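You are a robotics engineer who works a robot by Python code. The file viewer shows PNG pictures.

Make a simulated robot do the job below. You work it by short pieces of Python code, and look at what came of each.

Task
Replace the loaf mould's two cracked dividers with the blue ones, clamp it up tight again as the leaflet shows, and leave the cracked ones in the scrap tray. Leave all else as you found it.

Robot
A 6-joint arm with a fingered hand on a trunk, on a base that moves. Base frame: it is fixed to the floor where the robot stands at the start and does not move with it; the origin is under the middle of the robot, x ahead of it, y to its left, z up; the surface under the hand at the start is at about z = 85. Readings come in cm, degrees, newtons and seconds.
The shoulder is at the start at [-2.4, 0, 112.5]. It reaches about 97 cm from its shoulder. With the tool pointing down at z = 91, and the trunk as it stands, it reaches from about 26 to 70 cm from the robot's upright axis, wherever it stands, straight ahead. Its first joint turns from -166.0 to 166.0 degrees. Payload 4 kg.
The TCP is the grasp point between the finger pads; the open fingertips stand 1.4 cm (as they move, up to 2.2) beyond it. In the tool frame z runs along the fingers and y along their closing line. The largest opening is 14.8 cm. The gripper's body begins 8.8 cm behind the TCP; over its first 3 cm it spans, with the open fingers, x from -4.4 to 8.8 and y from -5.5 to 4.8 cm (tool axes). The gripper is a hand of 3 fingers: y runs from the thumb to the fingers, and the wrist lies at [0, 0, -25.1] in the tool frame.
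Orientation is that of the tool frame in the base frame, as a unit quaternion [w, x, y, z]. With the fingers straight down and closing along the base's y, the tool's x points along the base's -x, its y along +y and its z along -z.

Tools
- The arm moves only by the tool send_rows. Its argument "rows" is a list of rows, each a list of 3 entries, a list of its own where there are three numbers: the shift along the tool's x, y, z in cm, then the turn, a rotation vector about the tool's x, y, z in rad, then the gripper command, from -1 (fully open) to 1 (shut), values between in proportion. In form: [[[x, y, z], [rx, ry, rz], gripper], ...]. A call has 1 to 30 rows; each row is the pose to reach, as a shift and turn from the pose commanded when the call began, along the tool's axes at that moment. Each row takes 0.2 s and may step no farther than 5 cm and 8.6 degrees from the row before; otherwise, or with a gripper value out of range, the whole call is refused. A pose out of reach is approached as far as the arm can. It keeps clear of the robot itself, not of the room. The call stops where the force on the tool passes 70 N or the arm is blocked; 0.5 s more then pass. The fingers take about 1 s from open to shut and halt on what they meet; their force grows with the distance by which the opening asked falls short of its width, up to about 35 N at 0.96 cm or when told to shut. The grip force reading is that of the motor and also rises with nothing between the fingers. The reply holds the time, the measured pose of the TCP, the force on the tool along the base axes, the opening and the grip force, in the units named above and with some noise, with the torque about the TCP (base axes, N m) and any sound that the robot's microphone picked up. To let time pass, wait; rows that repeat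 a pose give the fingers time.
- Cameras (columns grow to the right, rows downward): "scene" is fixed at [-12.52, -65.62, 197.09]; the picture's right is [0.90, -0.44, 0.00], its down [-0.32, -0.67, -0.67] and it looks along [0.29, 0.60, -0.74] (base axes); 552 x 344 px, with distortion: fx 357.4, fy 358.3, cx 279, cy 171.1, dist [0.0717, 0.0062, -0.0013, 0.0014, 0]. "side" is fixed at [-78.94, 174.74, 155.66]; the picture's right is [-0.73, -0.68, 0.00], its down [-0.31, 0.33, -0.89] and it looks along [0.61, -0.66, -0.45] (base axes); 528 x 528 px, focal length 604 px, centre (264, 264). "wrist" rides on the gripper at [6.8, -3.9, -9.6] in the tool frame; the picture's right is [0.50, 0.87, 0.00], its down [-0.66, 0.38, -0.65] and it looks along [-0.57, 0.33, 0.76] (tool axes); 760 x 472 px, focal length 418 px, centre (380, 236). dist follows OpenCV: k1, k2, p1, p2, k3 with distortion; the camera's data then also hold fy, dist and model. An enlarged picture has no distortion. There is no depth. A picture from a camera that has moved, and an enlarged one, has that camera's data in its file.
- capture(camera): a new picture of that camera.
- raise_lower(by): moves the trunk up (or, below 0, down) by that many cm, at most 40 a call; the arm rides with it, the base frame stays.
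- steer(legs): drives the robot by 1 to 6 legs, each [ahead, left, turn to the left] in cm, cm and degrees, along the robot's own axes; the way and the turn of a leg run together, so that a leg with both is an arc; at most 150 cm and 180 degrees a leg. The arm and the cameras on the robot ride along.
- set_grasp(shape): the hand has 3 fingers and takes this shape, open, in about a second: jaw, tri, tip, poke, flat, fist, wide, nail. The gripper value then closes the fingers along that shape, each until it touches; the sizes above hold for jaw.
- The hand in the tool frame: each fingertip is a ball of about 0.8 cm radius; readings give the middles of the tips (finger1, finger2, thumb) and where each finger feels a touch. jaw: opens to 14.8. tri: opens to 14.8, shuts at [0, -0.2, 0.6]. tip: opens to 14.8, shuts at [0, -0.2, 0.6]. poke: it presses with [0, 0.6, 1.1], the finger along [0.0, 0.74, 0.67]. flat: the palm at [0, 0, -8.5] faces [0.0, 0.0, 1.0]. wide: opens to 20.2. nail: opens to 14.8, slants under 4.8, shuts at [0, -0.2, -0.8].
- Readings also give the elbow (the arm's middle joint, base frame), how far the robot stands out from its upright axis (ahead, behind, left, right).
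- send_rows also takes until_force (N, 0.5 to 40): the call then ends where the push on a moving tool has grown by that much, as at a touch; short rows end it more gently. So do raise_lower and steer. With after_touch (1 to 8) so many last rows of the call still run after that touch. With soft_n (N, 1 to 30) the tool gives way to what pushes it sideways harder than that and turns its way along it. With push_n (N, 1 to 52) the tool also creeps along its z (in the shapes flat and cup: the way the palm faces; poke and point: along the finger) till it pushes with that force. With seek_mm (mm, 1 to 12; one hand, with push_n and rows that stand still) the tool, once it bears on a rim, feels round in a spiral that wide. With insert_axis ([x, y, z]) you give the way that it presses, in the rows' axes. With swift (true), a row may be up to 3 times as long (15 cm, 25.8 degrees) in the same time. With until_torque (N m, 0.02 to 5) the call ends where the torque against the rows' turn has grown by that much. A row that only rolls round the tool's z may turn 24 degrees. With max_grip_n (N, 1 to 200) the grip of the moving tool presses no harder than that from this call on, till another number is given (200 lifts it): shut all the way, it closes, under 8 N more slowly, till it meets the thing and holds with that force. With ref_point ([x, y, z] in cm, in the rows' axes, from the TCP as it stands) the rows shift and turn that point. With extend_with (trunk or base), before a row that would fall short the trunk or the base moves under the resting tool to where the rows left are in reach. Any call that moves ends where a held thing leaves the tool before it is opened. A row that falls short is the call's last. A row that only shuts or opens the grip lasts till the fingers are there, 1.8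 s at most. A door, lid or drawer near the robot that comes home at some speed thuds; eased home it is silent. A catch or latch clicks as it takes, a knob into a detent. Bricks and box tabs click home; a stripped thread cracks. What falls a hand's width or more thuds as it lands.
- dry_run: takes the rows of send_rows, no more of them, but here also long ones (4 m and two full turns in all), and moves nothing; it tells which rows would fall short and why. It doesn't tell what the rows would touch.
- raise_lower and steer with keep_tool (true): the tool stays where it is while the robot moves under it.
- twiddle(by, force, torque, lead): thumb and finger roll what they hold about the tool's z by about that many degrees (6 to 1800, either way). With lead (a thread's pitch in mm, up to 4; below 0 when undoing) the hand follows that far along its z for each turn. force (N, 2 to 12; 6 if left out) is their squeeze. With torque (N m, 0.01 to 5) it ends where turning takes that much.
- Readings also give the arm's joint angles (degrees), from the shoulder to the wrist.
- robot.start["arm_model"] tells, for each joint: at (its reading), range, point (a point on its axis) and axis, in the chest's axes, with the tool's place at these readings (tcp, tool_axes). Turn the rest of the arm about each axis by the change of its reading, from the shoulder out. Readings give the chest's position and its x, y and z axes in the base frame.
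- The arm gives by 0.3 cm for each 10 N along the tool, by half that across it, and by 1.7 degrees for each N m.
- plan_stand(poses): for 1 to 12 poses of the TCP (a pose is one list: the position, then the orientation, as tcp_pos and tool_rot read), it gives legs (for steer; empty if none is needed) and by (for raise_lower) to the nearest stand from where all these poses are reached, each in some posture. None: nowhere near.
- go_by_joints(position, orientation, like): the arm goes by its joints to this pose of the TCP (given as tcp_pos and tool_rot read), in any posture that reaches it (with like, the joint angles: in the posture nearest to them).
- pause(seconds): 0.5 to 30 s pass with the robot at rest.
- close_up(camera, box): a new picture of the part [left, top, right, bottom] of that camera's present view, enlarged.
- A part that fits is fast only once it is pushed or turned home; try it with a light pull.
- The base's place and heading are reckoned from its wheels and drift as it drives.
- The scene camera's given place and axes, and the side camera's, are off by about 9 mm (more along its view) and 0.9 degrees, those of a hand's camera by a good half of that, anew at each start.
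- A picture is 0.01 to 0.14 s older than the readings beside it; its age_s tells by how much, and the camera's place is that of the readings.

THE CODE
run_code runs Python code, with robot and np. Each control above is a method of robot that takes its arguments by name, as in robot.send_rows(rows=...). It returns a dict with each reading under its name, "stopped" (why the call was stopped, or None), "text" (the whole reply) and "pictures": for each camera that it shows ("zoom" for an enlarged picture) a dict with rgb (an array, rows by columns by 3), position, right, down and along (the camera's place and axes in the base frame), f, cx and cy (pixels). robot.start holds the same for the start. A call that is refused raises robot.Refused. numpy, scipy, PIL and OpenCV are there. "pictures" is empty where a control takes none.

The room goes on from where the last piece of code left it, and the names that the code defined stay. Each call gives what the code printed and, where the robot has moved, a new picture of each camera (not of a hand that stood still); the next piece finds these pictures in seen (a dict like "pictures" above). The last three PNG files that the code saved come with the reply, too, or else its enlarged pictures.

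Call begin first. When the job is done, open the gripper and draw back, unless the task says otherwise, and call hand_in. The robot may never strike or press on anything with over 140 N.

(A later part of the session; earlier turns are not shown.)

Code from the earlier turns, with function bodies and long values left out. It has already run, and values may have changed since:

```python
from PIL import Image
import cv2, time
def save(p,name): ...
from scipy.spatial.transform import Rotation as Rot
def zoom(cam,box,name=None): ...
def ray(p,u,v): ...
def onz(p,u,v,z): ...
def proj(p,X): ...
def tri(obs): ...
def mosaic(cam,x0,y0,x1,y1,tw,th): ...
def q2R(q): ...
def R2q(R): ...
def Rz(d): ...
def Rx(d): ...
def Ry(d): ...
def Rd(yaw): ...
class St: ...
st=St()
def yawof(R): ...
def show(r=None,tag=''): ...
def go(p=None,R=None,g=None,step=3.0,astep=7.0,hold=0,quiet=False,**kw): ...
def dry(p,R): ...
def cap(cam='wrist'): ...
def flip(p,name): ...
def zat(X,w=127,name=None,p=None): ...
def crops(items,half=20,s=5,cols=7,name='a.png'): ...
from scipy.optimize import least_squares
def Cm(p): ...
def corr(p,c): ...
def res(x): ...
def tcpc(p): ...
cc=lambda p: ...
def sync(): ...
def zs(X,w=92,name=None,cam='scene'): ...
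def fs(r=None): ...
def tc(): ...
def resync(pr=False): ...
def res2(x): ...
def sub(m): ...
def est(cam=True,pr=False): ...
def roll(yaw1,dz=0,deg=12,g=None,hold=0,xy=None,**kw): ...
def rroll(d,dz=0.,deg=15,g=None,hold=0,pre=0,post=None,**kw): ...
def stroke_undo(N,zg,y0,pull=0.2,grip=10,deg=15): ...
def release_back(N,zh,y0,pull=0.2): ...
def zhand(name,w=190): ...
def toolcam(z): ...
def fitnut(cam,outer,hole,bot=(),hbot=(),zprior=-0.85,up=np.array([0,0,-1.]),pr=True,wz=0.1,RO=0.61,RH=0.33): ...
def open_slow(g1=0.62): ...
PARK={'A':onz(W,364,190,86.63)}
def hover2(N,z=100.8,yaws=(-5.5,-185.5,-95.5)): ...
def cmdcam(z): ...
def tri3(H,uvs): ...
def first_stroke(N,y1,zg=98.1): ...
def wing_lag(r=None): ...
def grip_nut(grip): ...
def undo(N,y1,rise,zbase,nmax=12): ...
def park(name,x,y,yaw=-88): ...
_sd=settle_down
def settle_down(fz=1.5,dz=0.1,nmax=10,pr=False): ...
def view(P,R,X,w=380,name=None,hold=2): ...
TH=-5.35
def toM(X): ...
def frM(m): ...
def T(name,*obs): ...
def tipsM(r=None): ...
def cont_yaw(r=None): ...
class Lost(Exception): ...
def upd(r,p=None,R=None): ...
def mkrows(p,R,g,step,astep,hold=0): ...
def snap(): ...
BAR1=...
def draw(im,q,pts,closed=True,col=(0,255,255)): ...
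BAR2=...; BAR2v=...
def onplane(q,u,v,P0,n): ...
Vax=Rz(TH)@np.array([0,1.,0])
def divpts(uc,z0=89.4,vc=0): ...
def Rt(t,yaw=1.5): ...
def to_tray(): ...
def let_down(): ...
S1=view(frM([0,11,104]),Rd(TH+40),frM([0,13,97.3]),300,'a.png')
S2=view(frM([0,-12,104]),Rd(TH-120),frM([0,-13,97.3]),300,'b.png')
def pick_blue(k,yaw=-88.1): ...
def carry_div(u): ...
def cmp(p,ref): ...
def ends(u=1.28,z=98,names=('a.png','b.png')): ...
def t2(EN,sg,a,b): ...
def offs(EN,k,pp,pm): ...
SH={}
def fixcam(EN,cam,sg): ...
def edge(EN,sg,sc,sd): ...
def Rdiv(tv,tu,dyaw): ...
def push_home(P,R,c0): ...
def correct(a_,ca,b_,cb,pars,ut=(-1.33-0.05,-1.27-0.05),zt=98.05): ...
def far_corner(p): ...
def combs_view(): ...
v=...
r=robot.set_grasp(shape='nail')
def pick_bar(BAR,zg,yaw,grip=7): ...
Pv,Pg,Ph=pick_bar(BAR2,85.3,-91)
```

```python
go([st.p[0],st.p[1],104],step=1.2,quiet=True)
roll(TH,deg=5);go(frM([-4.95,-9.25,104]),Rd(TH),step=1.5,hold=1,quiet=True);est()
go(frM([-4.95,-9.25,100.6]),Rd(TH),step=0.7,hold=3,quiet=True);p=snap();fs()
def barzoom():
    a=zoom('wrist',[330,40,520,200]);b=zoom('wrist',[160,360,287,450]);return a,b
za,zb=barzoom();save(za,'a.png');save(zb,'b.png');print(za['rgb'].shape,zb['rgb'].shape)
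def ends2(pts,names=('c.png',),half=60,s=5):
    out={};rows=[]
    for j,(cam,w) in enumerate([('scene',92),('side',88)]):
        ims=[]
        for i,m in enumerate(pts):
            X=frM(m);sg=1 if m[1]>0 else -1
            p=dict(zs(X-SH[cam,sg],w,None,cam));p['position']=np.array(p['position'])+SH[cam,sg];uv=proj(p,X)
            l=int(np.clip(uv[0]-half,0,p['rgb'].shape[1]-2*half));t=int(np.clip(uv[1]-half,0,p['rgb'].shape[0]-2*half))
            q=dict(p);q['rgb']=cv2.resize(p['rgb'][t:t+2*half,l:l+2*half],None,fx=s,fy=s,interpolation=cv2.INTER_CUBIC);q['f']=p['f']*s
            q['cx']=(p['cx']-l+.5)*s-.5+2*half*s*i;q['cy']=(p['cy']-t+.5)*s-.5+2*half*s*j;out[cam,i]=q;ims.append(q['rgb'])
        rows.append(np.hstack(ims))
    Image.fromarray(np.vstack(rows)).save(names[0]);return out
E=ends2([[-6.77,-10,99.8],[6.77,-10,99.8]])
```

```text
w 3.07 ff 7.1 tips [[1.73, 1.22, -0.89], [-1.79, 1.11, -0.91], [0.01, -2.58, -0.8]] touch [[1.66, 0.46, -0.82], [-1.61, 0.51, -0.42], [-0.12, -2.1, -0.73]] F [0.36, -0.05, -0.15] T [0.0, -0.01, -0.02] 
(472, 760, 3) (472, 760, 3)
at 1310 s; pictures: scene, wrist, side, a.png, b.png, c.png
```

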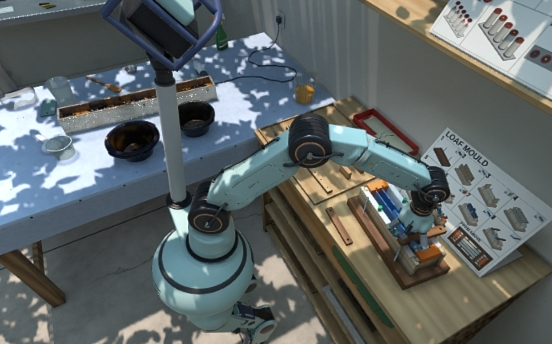

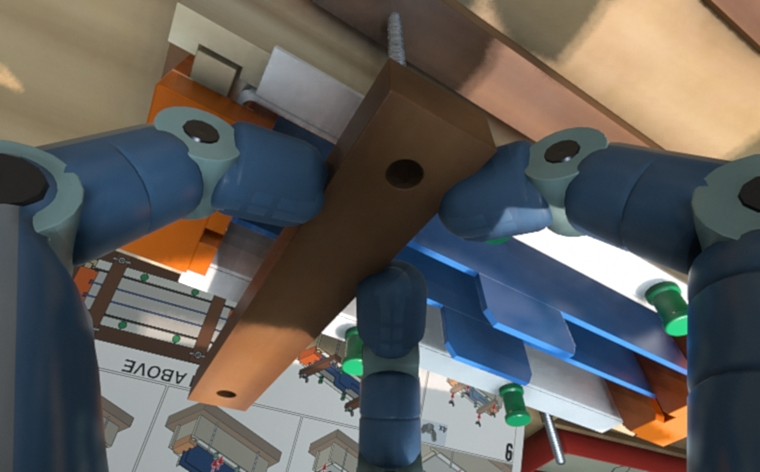

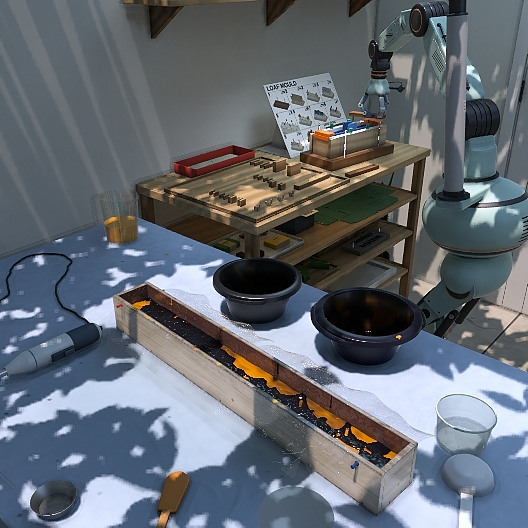

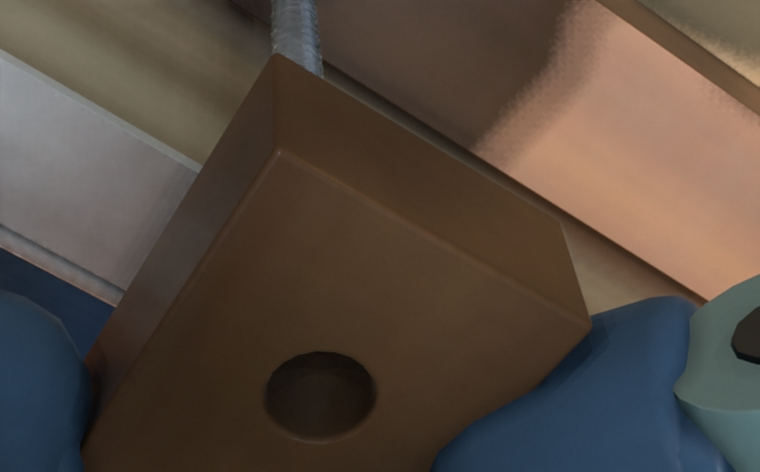

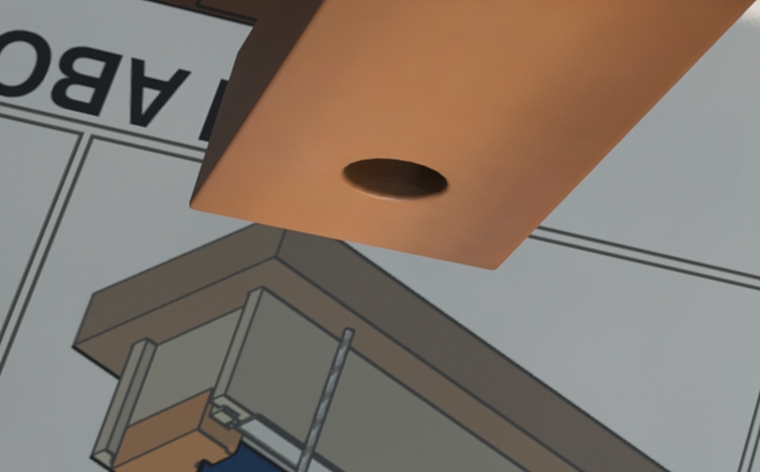

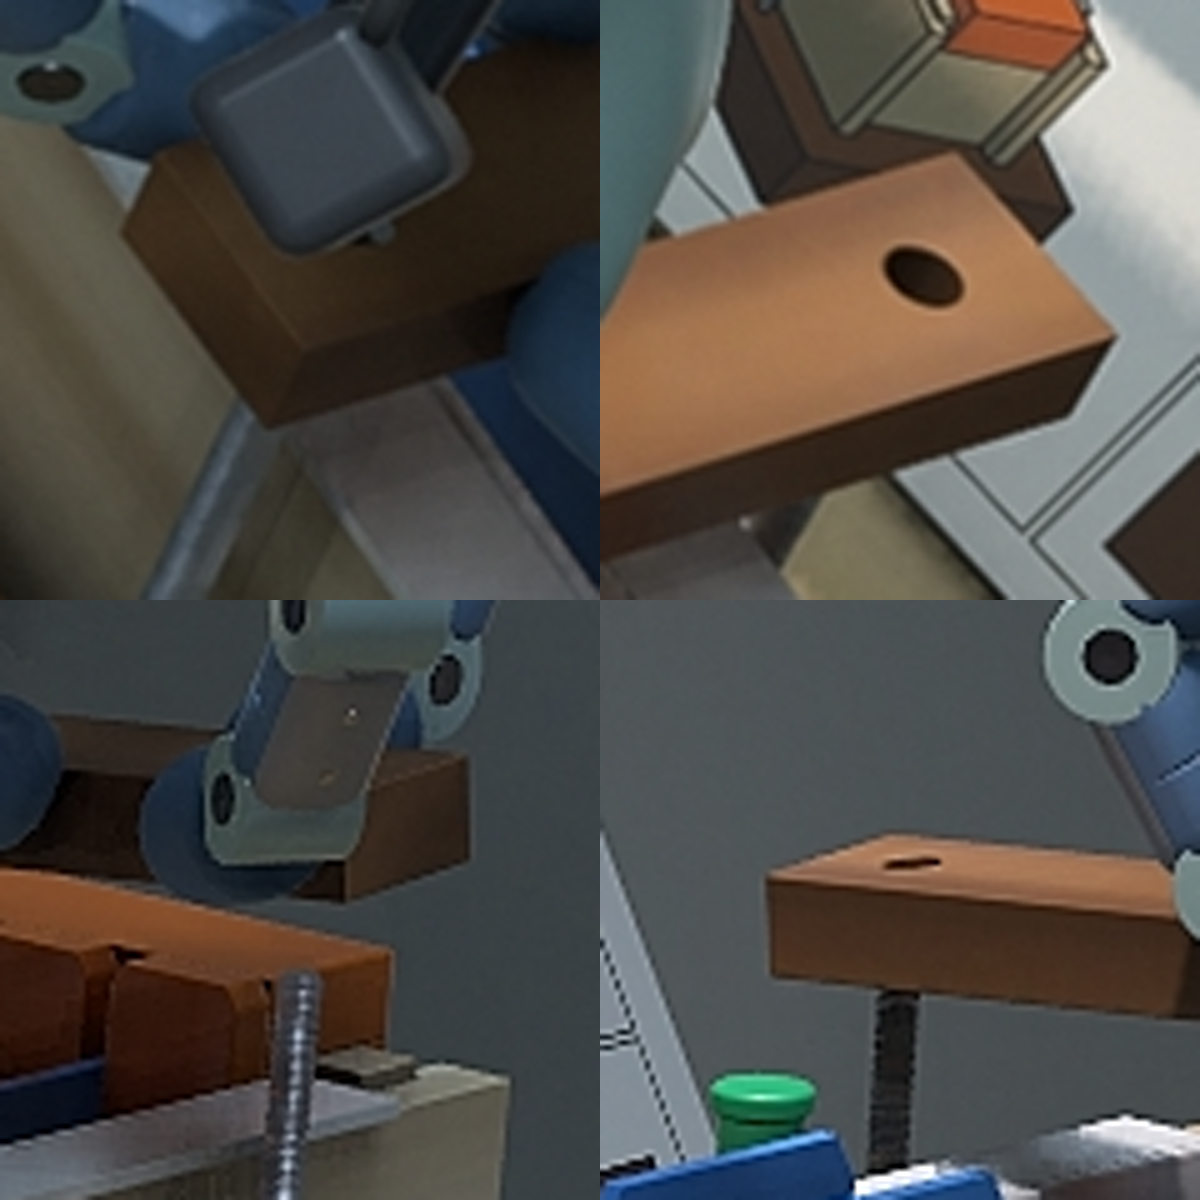

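```python
def fitbar(za,zb,nh,nt,nb,fh,ft,dims=None):
    ca,cb=toolcam(za),toolcam(zb)
    def model(x):
        R=Rot.from_rotvec(x[3:6]).as_matrix();e,W_,H=x[6:9];S=13.54
        f=lambda m:x[:3]+R@np.array(m,float)
        return f,[(ca,f([0,0,0]),nh),(ca,f([e,-W_/2,0]),nt[0]),(ca,f([e,W_/2,0]),nt[1]),(ca,f([e,-W_/2,H]),nb[0]),(ca,f([e,W_/2,H]),nb[1]),(cb,f([-S,0,0]),fh),(cb,f([-S-e,-W_/2,0]),ft[0]),(cb,f([-S-e,W_/2,0]),ft[1])]
    def rs(x):
        e=np.concatenate([proj(c,X)-uv for c,X,uv in model(x)[1]])
        return e if dims is None else np.r_[e,(x[6:9]-dims)*300]
    s=least_squares(rs,[1.85,-0.75,-1.05,0,0,0,1.5,2.55,1.2]);x=s.x;f=model(x)[0]
    print('near hole',x[:3],'rot',np.degrees(x[3:6]),'dims',x[6:],'rms %.1f'%np.sqrt(np.mean(s.fun**2)))
    return x,f
x,f=fitbar(za,zb,(320,397),[(280,150),(592,323)],[(275,53),(558,218)],(395,178),[(190,207),(496,269)])
for m in ([0,0,0],[0,0,x[8]],[-13.54,0,0],[-13.54,0,x[8]]): print(toM(st.p+st.R@f(m)))
X,e=tri([(E['scene',1],923,276),(E['side',1],912,863)]);print('far hole by fixed cams',toM(X),e)
X,e=tri([(E['scene',0],271,428),(E['side',0],469,859)]);print('near bottom corner',toM(X),e,toM(st.p+st.R@f([x[6],-x[7]/2,x[8]])))
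X,e=tri([(E['scene',0],122,233),(E['side',0],346,903)]);print('near bottom corner2',toM(X),e,toM(st.p+st.R@f([x[6],x[7]/2,x[8]])))
```

```text
near hole [ 1.88 -0.7  -1.13] rot [3.82 5.42 0.71] dims [1.48 2.54 1.35] rms 1.1
[ -6.84  -9.96 101.72]
[ -6.97 -10.05 100.38]
[  6.64 -10.16 100.45]
[  6.51 -10.25  99.11]
far hole by fixed cams [  6.74 -10.05 100.39] [0.0, 0.0]
near bottom corner [ -8.3  -11.39 100.5 ] [0.01, 0.01] [ -8.45 -11.29 100.6 ]
near bottom corner2 [ -8.34  -8.85 100.33] [0.0, 0.0] [ -8.43  -8.76 100.43]
at 1310 s; pictures: none, as the robot has not moved
```

```python
def bar_pose(x,studN,studF,zb_,d=(0,0)):
    "hand pose that puts the bar level with its underside at zb_, holes over the studs"
    a=frM([studN[0]+d[0],studN[1]+d[1],0]);b=frM([studF[0]+d[0],studF[1]+d[1],0]);ex=(a-b)/np.linalg.norm(a-b);ez=np.array([0,0,-1.]);Rl=np.array([ex,np.cross(ez,ex),ez]).T
    R=Rl@Rot.from_rotvec(x[3:6]).as_matrix().T
    top=(a+b)/2+ex*6.77+[0,0,zb_+x[8]]
    return top-R@x[:3],R
SC,SD,SA,SB=(-6.75,-10.0),(6.79,-9.99),(-6.79,10.02),(6.75,9.97)
DIMS=x[6:9].copy()
P,R=bar_pose(x,SC,SD,99.9,(-0.06,0));go(P,R,step=0.3,astep=1.5,hold=2,quiet=True);est()
P,R=bar_pose(x,SC,SD,99.35,(-0.06,0));go(P,R,step=0.2,hold=3,quiet=True);fs()
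za,zb=barzoom();Image.fromarray(np.hstack([za['rgb'],zb['rgb']])).save('a.png')
E=ends2([[-6.77,-10,99.8],[6.77,-10,99.8]])
```

```text
w 3.07 ff 6.9 tips [[1.73, 1.22, -0.89], [-1.79, 1.11, -0.91], [0.01, -2.58, -0.8]] touch [[1.62, 0.54, -0.68], [-1.57, 0.5, -0.39], [-0.1, -2.1, -0.72]] F [0.07, -0.37, -0.5] T [0.01, 0.01, 0.01]
at 1313 s; pictures: scene, wrist, side, a.png, c.png
```

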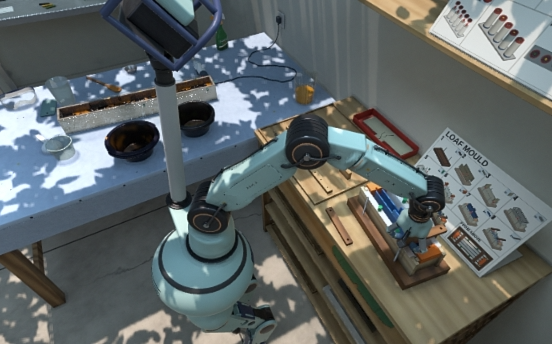

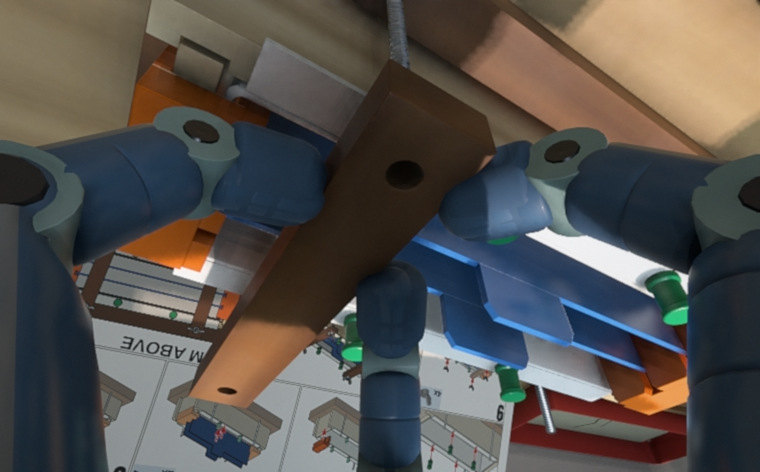

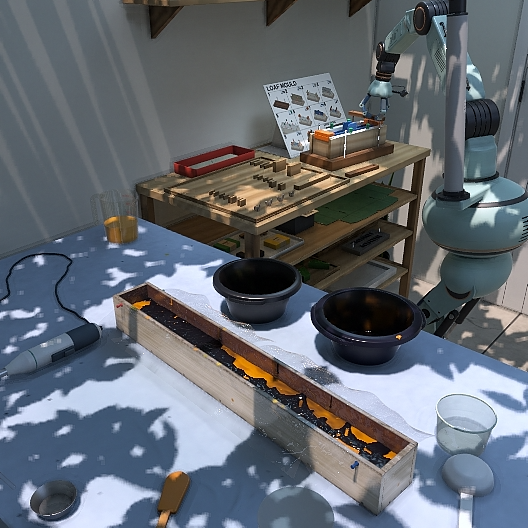

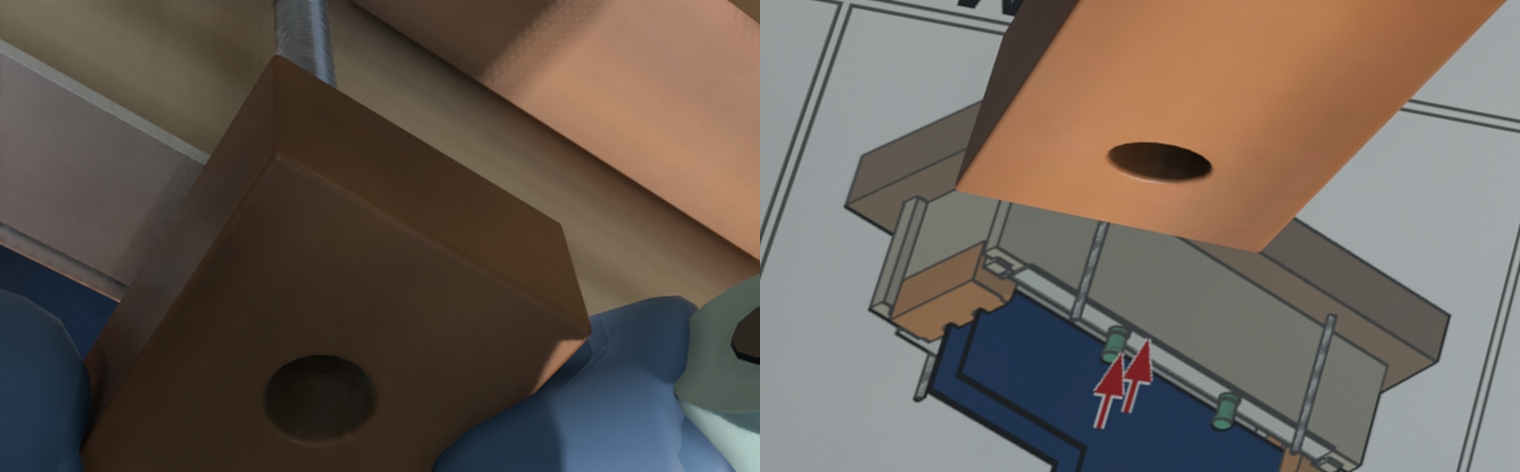

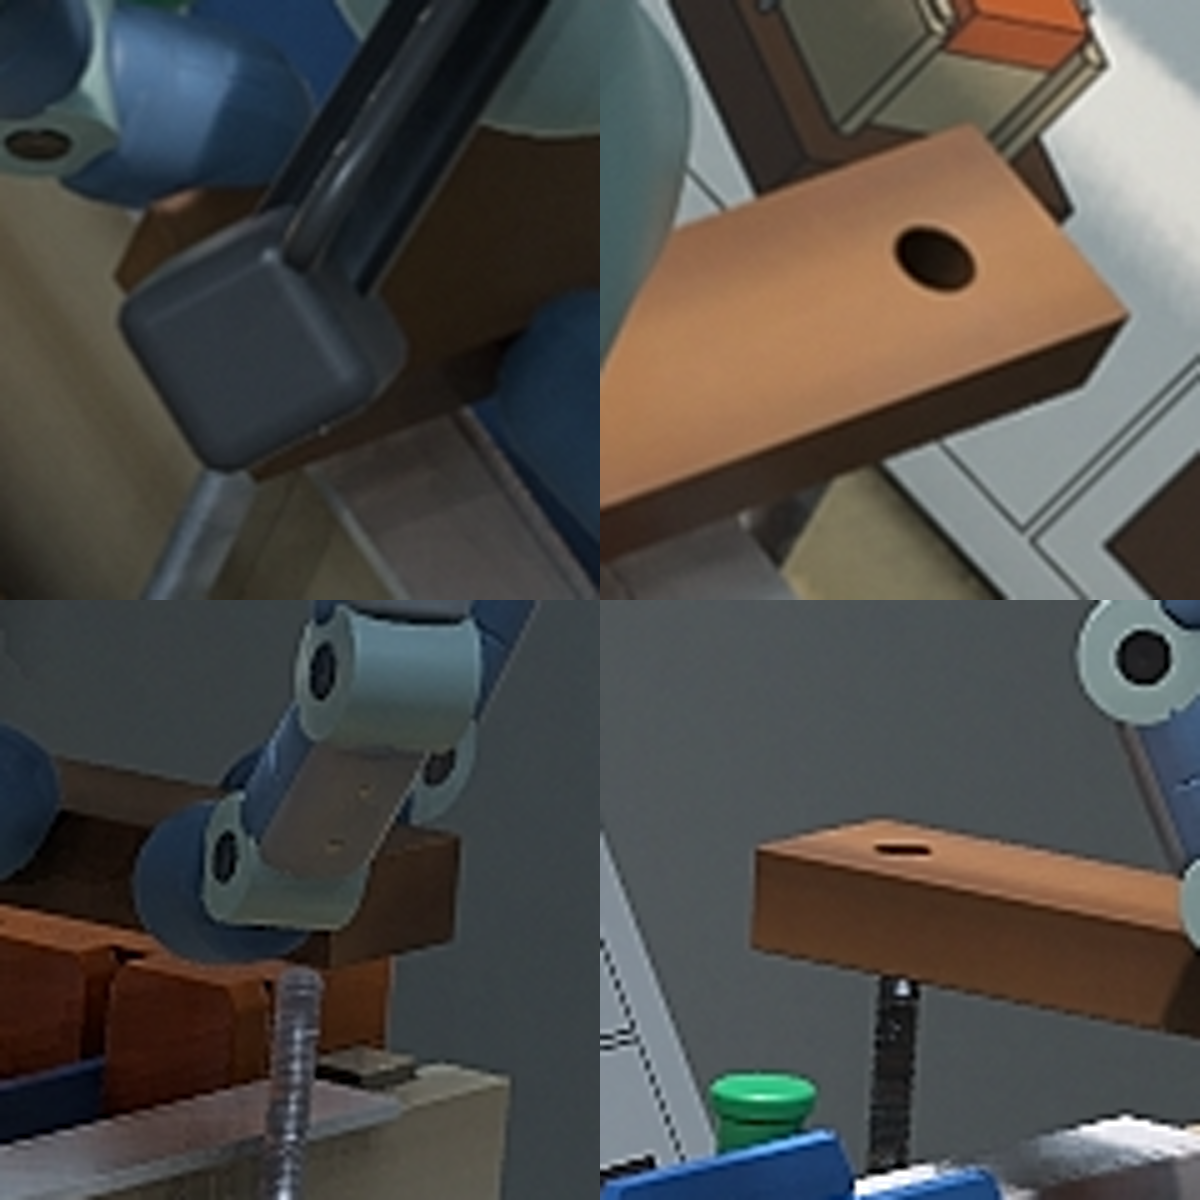

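```python
x,f=fitbar(za,zb,(320,400),[(279,154),(591,329)],[(275,55),(558,221)],(400,161),[(196,188),(500,252)],DIMS)
for m in ([0,0,x[8]],[-13.54,0,0],[-13.54,0,x[8]]): print(toM(st.p+st.R@f(m)))
X,e=tri([(E['scene',1],935,259),(E['side',1],902,849)]);print('far hole by fixed cams',toM(X),e)
def far_hole(p):
    g=cv2.GaussianBlur(p['rgb'][370:440,200:250,0].astype(float),(0,0),2.0);g=g-cv2.GaussianBlur(g,(0,0),6);j,i=np.unravel_index(np.argmin(g[5:-5,5:-5]),g[5:-5,5:-5].shape);return i+205,j+375
def lower_bar(steps):
    c0=far_hole(cap());print(c0)
    for dz in steps:
        r=go(st.p-[0,0,dz],step=0.12,hold=3,quiet=True);c1=far_hole(cap());print(round(st.p[2],2),r['mean force'],r['torque'],c1)
        if r['mean force'][2]>1.0 or c1[1]-c0[1]>10: return False
    return True
ok=lower_bar([0.3,0.25,0.25,0.3,0.4])
za,zb=barzoom();Image.fromarray(np.hstack([za['rgb'],zb['rgb']])).save('a.png')
E=ends2([[-6.77,-10,99.0],[6.77,-10,99.0]])
```

```text
near hole [ 1.85 -0.7  -1.14] rot [3.65 6.05 0.73] dims [1.48 2.54 1.35] rms 1.0
[-6.8  -9.99 99.36]
[  6.75  -9.98 100.56]
[ 6.73 -9.98 99.21]
far hole by fixed cams [  6.87  -9.99 100.56] [0.01, 0.01]
(np.int64(229), np.int64(391))
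99.5 [-0.2, -0.14, -0.64] [0.0, 0.04, 0.02] (np.int64(229), np.int64(391))
99.25 [-0.48, 0.13, -0.42] [0.02, 0.0, 0.0] (np.int64(229), np.int64(391))
99.0 [0.12, 0.05, -0.67] [-0.01, 0.01, 0.01] (np.int64(229), np.int64(391))
98.7 [-0.05, 0.2, -0.42] [0.02, 0.01, 0.0] (np.int64(228), np.int64(390))
98.3 [0.02, -0.19, -0.71] [-0.01, 0.01, -0.03] (np.int64(232), np.int64(391))
at 1320 s; pictures: scene, wrist, side, a.png, c.png
```

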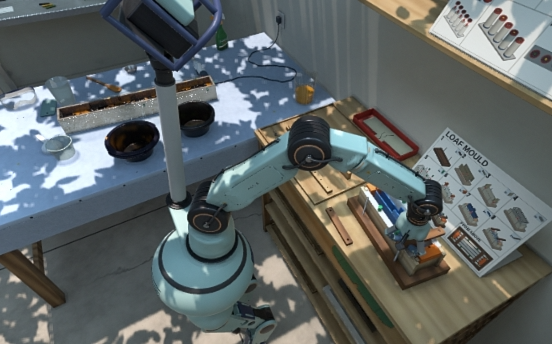

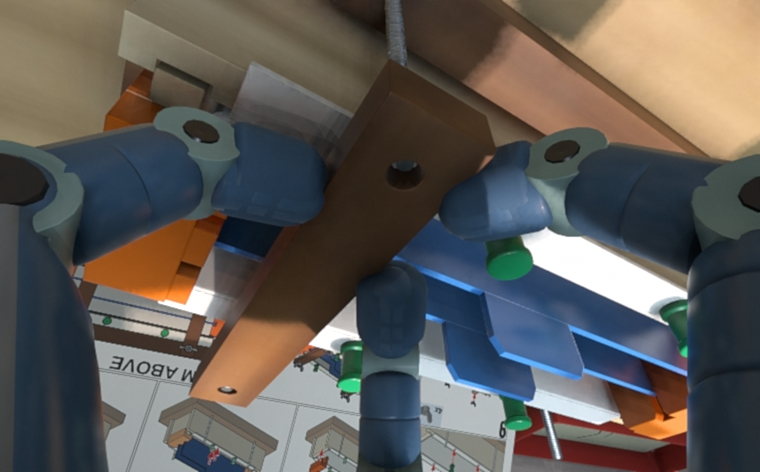

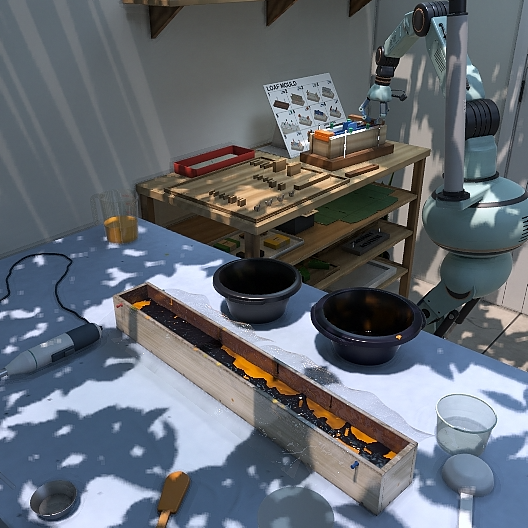

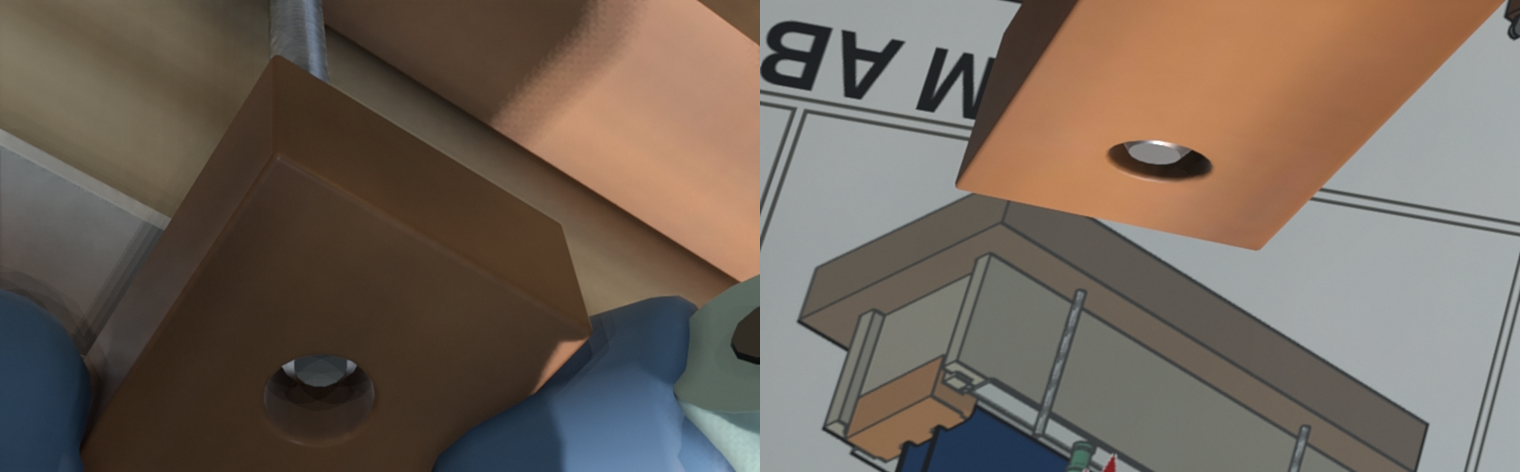

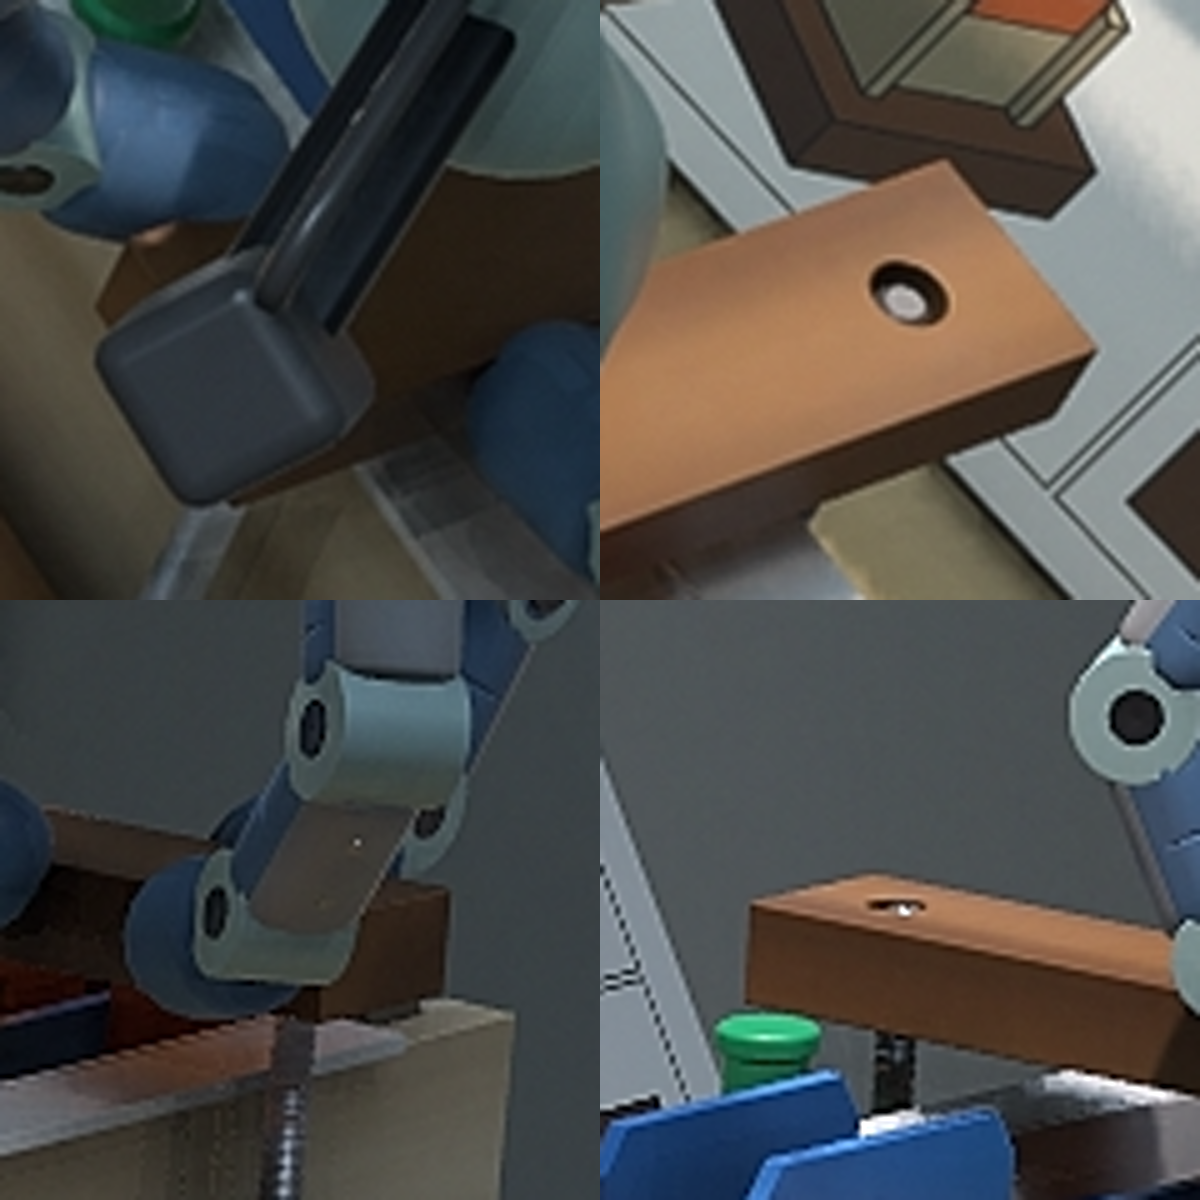

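```python
def seat_bar():
    r=go([st.p[0],st.p[1],97.5],step=0.2,hold=2,quiet=True);print(r['mean force'])
    r=_sd(fz=1.2,dz=0.1,nmax=10,pr=True);assert r is not None
    go(st.p+[0,0,0.08],quiet=True)
    r=go(g=0.4,hold=4,quiet=True);fs()
    r=go(st.p+[0,0,3],step=0.4,hold=2,quiet=True);fs();p=snap();return p
p=seat_bar();save(p,'a.png')
go([st.p[0],st.p[1],106],Rd(TH),step=2,astep=3,quiet=True);st.yaw=TH
roll(-95,deg=8,g=0.38)
Pv,Pg,Ph=pick_bar(BAR1,85.38,-95)
go([st.p[0],st.p[1],104],step=1.2,quiet=True)
go([50,-5,104],step=1.5,quiet=True);roll(TH-180,deg=5)
go(frM([4.95,9.25,104]),Rd(TH-180),step=1.5,hold=1,quiet=True);est()
go(frM([4.95,9.25,101]),Rd(TH-180),step=0.7,hold=3,quiet=True);p=snap();fs()
za,zb=barzoom();Image.fromarray(np.hstack([za['rgb'],zb['rgb']])).save('b.png')
E=ends2([[6.77,10,100.3],[-6.77,10,100.3]])
```

```text
[0.2, 0.18, -0.08]
  z cmd 97.40 meas 97.33 [0.04, 0.7, -0.58] 3.07
  z cmd 97.30 meas 97.25 [0.19, 0.11, -0.57] 3.07
  z cmd 97.20 meas 97.18 [0.26, 0.18, 0.15] 3.07
  z cmd 97.10 meas 97.03 [0.01, 0.36, 0.17] 3.12
  z cmd 97.00 meas 97.12 [-0.53, -0.92, 1.71] 3.1
   w 4.33 ff 0.0 tips [[2.63, 1.6, -0.81], [-2.6, 1.47, -0.84], [0.03, -2.96, -0.77]] touch None F [0.08, -0.01, 0.37] T [-0.01, 0.02, -0.01] 
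   w 4.33 ff 0.1 tips [[2.63, 1.6, -0.81], [-2.6, 1.47, -0.84], [0.03, -2.96, -0.77]] touch None F [0.12, 0.19, 0.02] T [0.0, 0.02, 0.0] 
   w 4.72 ff 0.0 tips [[2.68, 1.47, -0.76], [-2.72, 1.48, -0.84], [-0.04, -3.07, -0.77]] touch None F [0.1, -0.47, -0.39] T [0.0, 0.0, 0.0] 
   w 4.72 ff 0.1 tips [[2.68, 1.47, -0.76], [-2.72, 1.48, -0.84], [-0.04, -3.07, -0.77]] touch None F [0.39, -0.57, -0.02] T [0.0, -0.03, 0.0] 
   w 2.9 ff 7.1 tips [[1.52, 1.06, -0.91], [-1.71, 1.09, -0.93], [-0.01, -2.76, -0.79]] touch [[1.41, 0.34, -0.49], [-1.6, 0.5, -0.46], [-0.05, -2.17, -0.82]] F [0.07, -0.13, 0.25] T [0.02, -0.05, -0.02] 
   w 2.85 ff 6.4 tips [[1.48, 1.14, -0.83], [-1.71, 1.09, -0.93], [-0.01, -2.76, -0.79]] touch [[1.51, 0.45, -0.53], [-1.68, 0.51, -0.66], [0.04, -2.04, -0.75]] F [-0.14, 0.34, -0.29] T [0.02, 0.03, 0.0] 
   w 2.84 ff 6.0 tips [[1.48, 1.14, -0.83], [-1.71, 1.09, -0.93], [-0.01, -2.76, -0.79]] touch [[1.49, 0.43, -0.57], [-1.72, 0.56, -0.62], [-0.05, -2.13, -0.79]] F [0.1, -0.06, -0.37] T [0.01, 0.01, 0.01]
at 1359 s; pictures: scene, wrist, side, a.png, b.png, c.png
```

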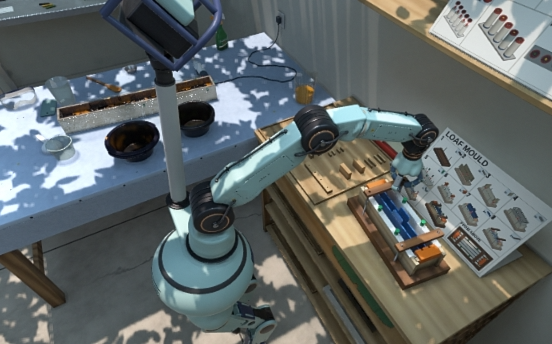

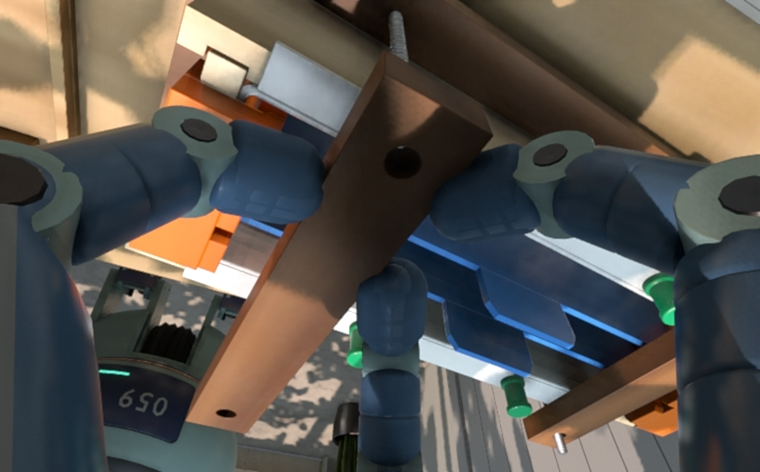

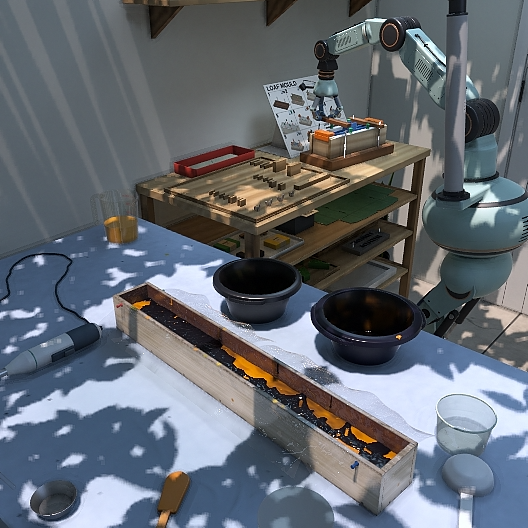

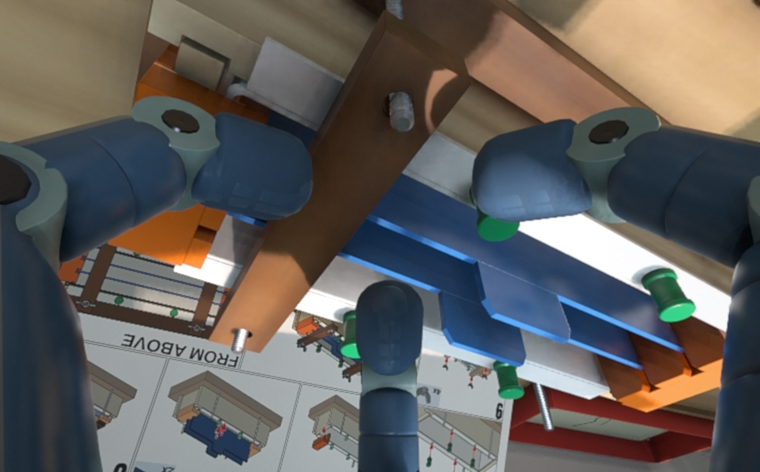

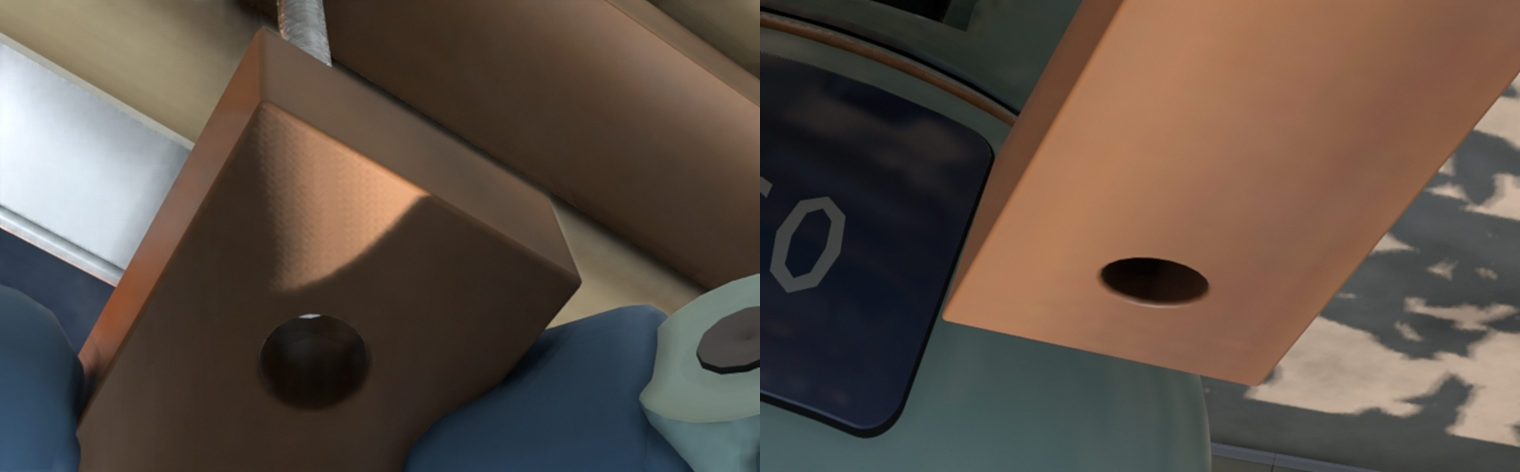

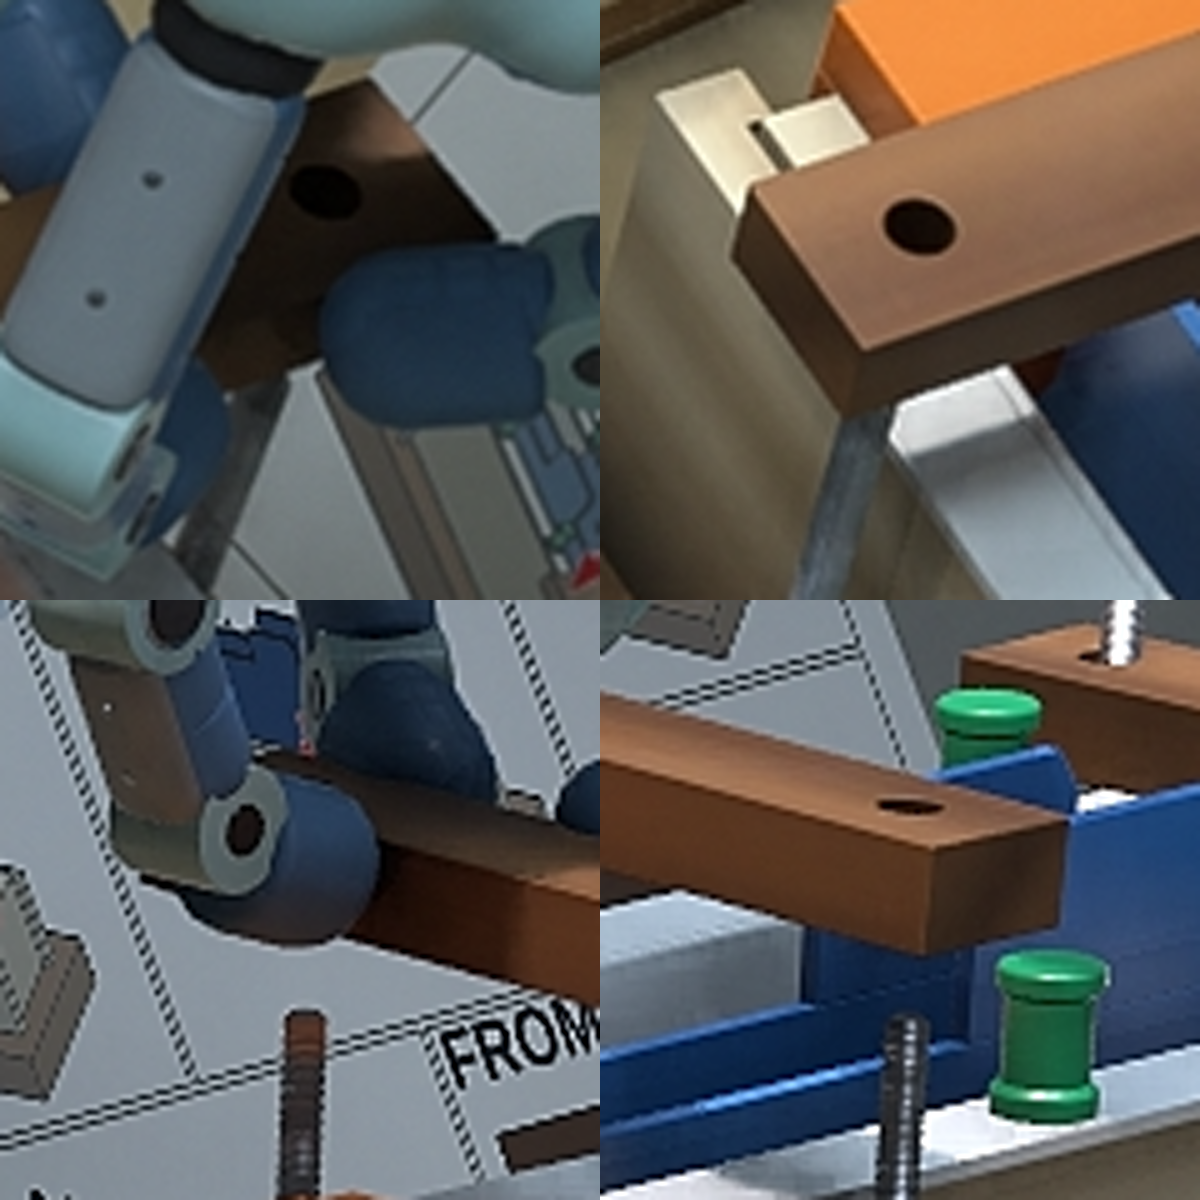

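```python
x,f=fitbar(za,zb,(315,362),[(264,101),(581,281)],[(264,28),(551,195)],(395,282),[(183,319),(499,386)],DIMS)
for m in ([0,0,0],[-13.54,0,0]): print(toM(st.p+st.R@f(m)))
X,e=tri([(E['scene',1],920,226),(E['side',1],910,806)]);print('far hole by fixed cams',toM(X),e)
dfix=(toM(st.p+st.R@f([-13.54,0,0]))-toM(X))[:2]*0.5;print(dfix)
assert np.abs(dfix).max()<0.15
P,R=bar_pose(x,SB,SA,99.9,dfix);go(P,R,step=0.3,astep=1.5,hold=2,quiet=True);est()
P,R=bar_pose(x,SB,SA,99.35,dfix);go(P,R,step=0.2,hold=3,quiet=True);fs()
ok=lower_bar([0.3,0.25,0.25,0.3,0.4])
za,zb=barzoom();Image.fromarray(np.hstack([za['rgb'],zb['rgb']])).save('a.png')
```

```text
near hole [ 2.01 -0.83 -0.97] rot [ 0.92  1.19 -0.55] dims [1.48 2.54 1.35] rms 1.2
[  6.96  10.1  101.97]
[ -6.57   9.97 101.68]
far hole by fixed cams [ -6.81  10.1  101.6 ] [0.02, 0.02]
[ 0.12 -0.07]
   w 2.84 ff 6.7 tips [[1.48, 1.14, -0.83], [-1.71, 1.09, -0.93], [-0.01, -2.76, -0.79]] touch [[1.56, 0.39, -0.44], [-1.78, 0.47, -0.55], [0.06, -2.09, -0.78]] F [0.37, -0.22, -0.45] T [-0.02, -0.02, 0.03] 
(np.int64(224), np.int64(413))
99.49 [-0.14, 0.23, -0.67] [-0.03, -0.04, 0.02] (np.int64(224), np.int64(413))
99.24 [-0.29, 0.08, -0.37] [-0.02, -0.02, -0.01] (np.int64(224), np.int64(413))
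98.99 [-0.01, 0.12, -0.38] [-0.01, -0.04, -0.01] (np.int64(223), np.int64(412))
98.69 [0.1, 0.13, -0.17] [0.0, -0.04, 0.01] (np.int64(224), np.int64(412))
98.29 [0.04, -0.02, -0.49] [0.0, 0.01, 0.02] (np.int64(232), np.int64(413))
at 1369 s; pictures: scene, wrist, side, a.png
```

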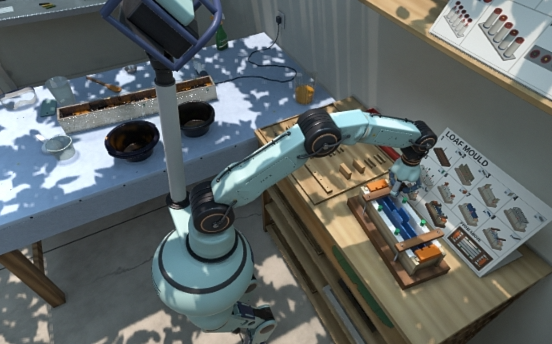

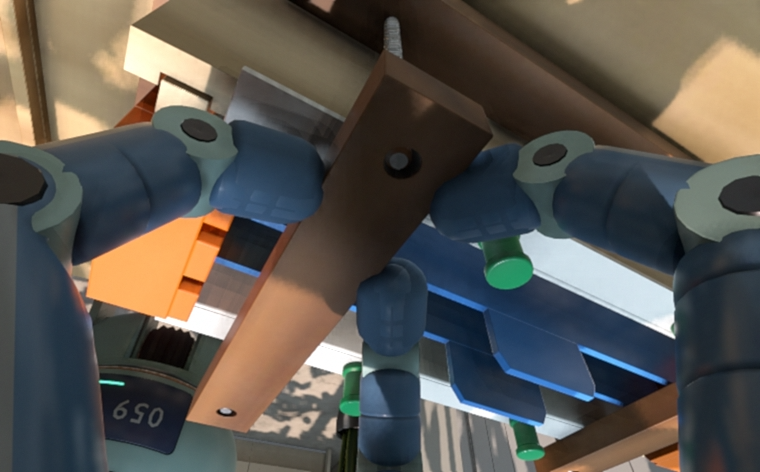

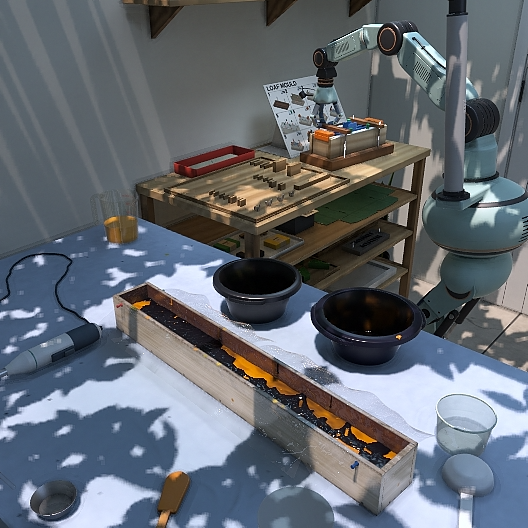

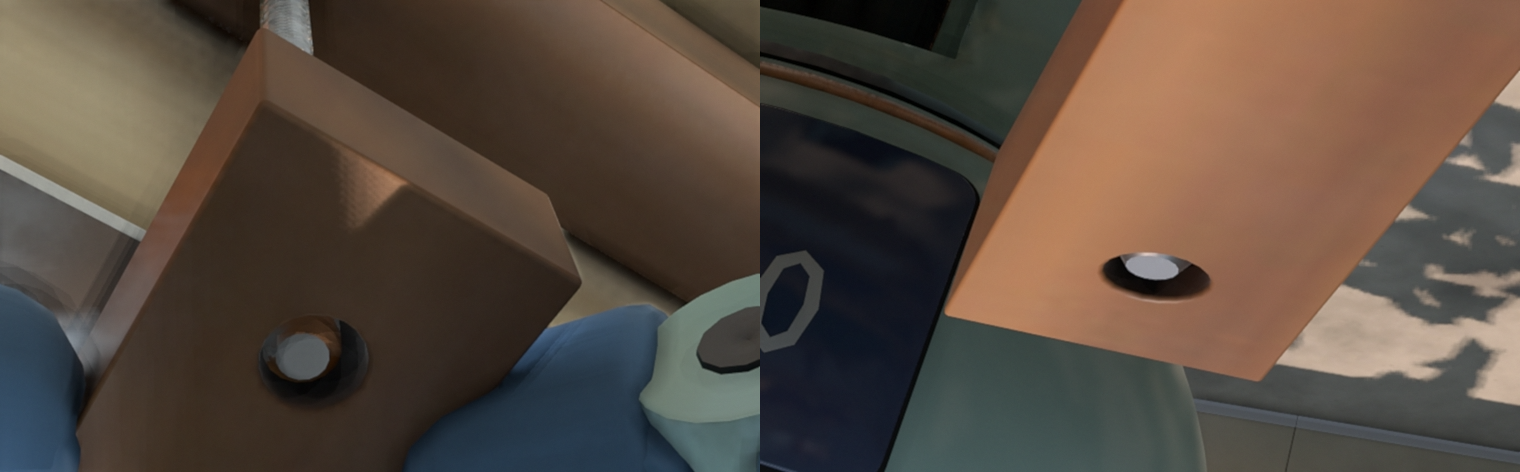

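```python
p=seat_bar();save(p,'a.png')
go([st.p[0],st.p[1],106],Rd(TH-180),step=2,astep=3,quiet=True);st.yaw=TH-180
roll(-88,deg=8,g=0.64)
def hover_nut(n,yaw=-88):
    N=PARK[n]
    go([N[0],N[1],104],Rd(yaw),g=0.64,step=3.5,hold=1,quiet=True);st.yaw=yaw;est()
    go([N[0],N[1],91],step=2.5,hold=1,quiet=True);est()
    go([N[0],N[1],88.2],step=1,hold=2,quiet=True);p=snap();z=zat(N,190,'b.png',p);z['cmd']=p['cmd'];return z
PARK['A']=PARK['A']*[1,1,0]+[0,0,86.45]
HN=hover_nut('A',-85);print(proj(cc(HN),PARK['A']))
```

```text
[-0.15, 0.16, -0.24]
  z cmd 97.40 meas 97.41 [-0.14, -0.34, -0.46] 2.84
  z cmd 97.30 meas 97.33 [0.31, 0.21, -0.93] 2.84
  z cmd 97.20 meas 97.25 [0.36, 0.14, -0.75] 2.84
  z cmd 97.10 meas 97.20 [0.05, -0.24, 0.91] 2.85
  z cmd 97.00 meas 97.12 [-0.23, 0.16, 2.35] 2.85
   w 4.74 ff 0.0 tips [[2.69, 1.47, -0.85], [-2.5, 1.56, -0.84], [0.1, -3.0, -0.74]] touch None F [0.22, -0.19, 0.21] T [0.03, 0.0, -0.01] 
   w 4.74 ff 0.0 tips [[2.69, 1.47, -0.85], [-2.5, 1.56, -0.84], [0.1, -3.0, -0.74]] touch None F [0.32, -0.14, 0.31] T [0.0, 0.0, 0.01] 
[411.09 194.73]
at 1389 s; pictures: scene, wrist, side, a.png, b.png
```

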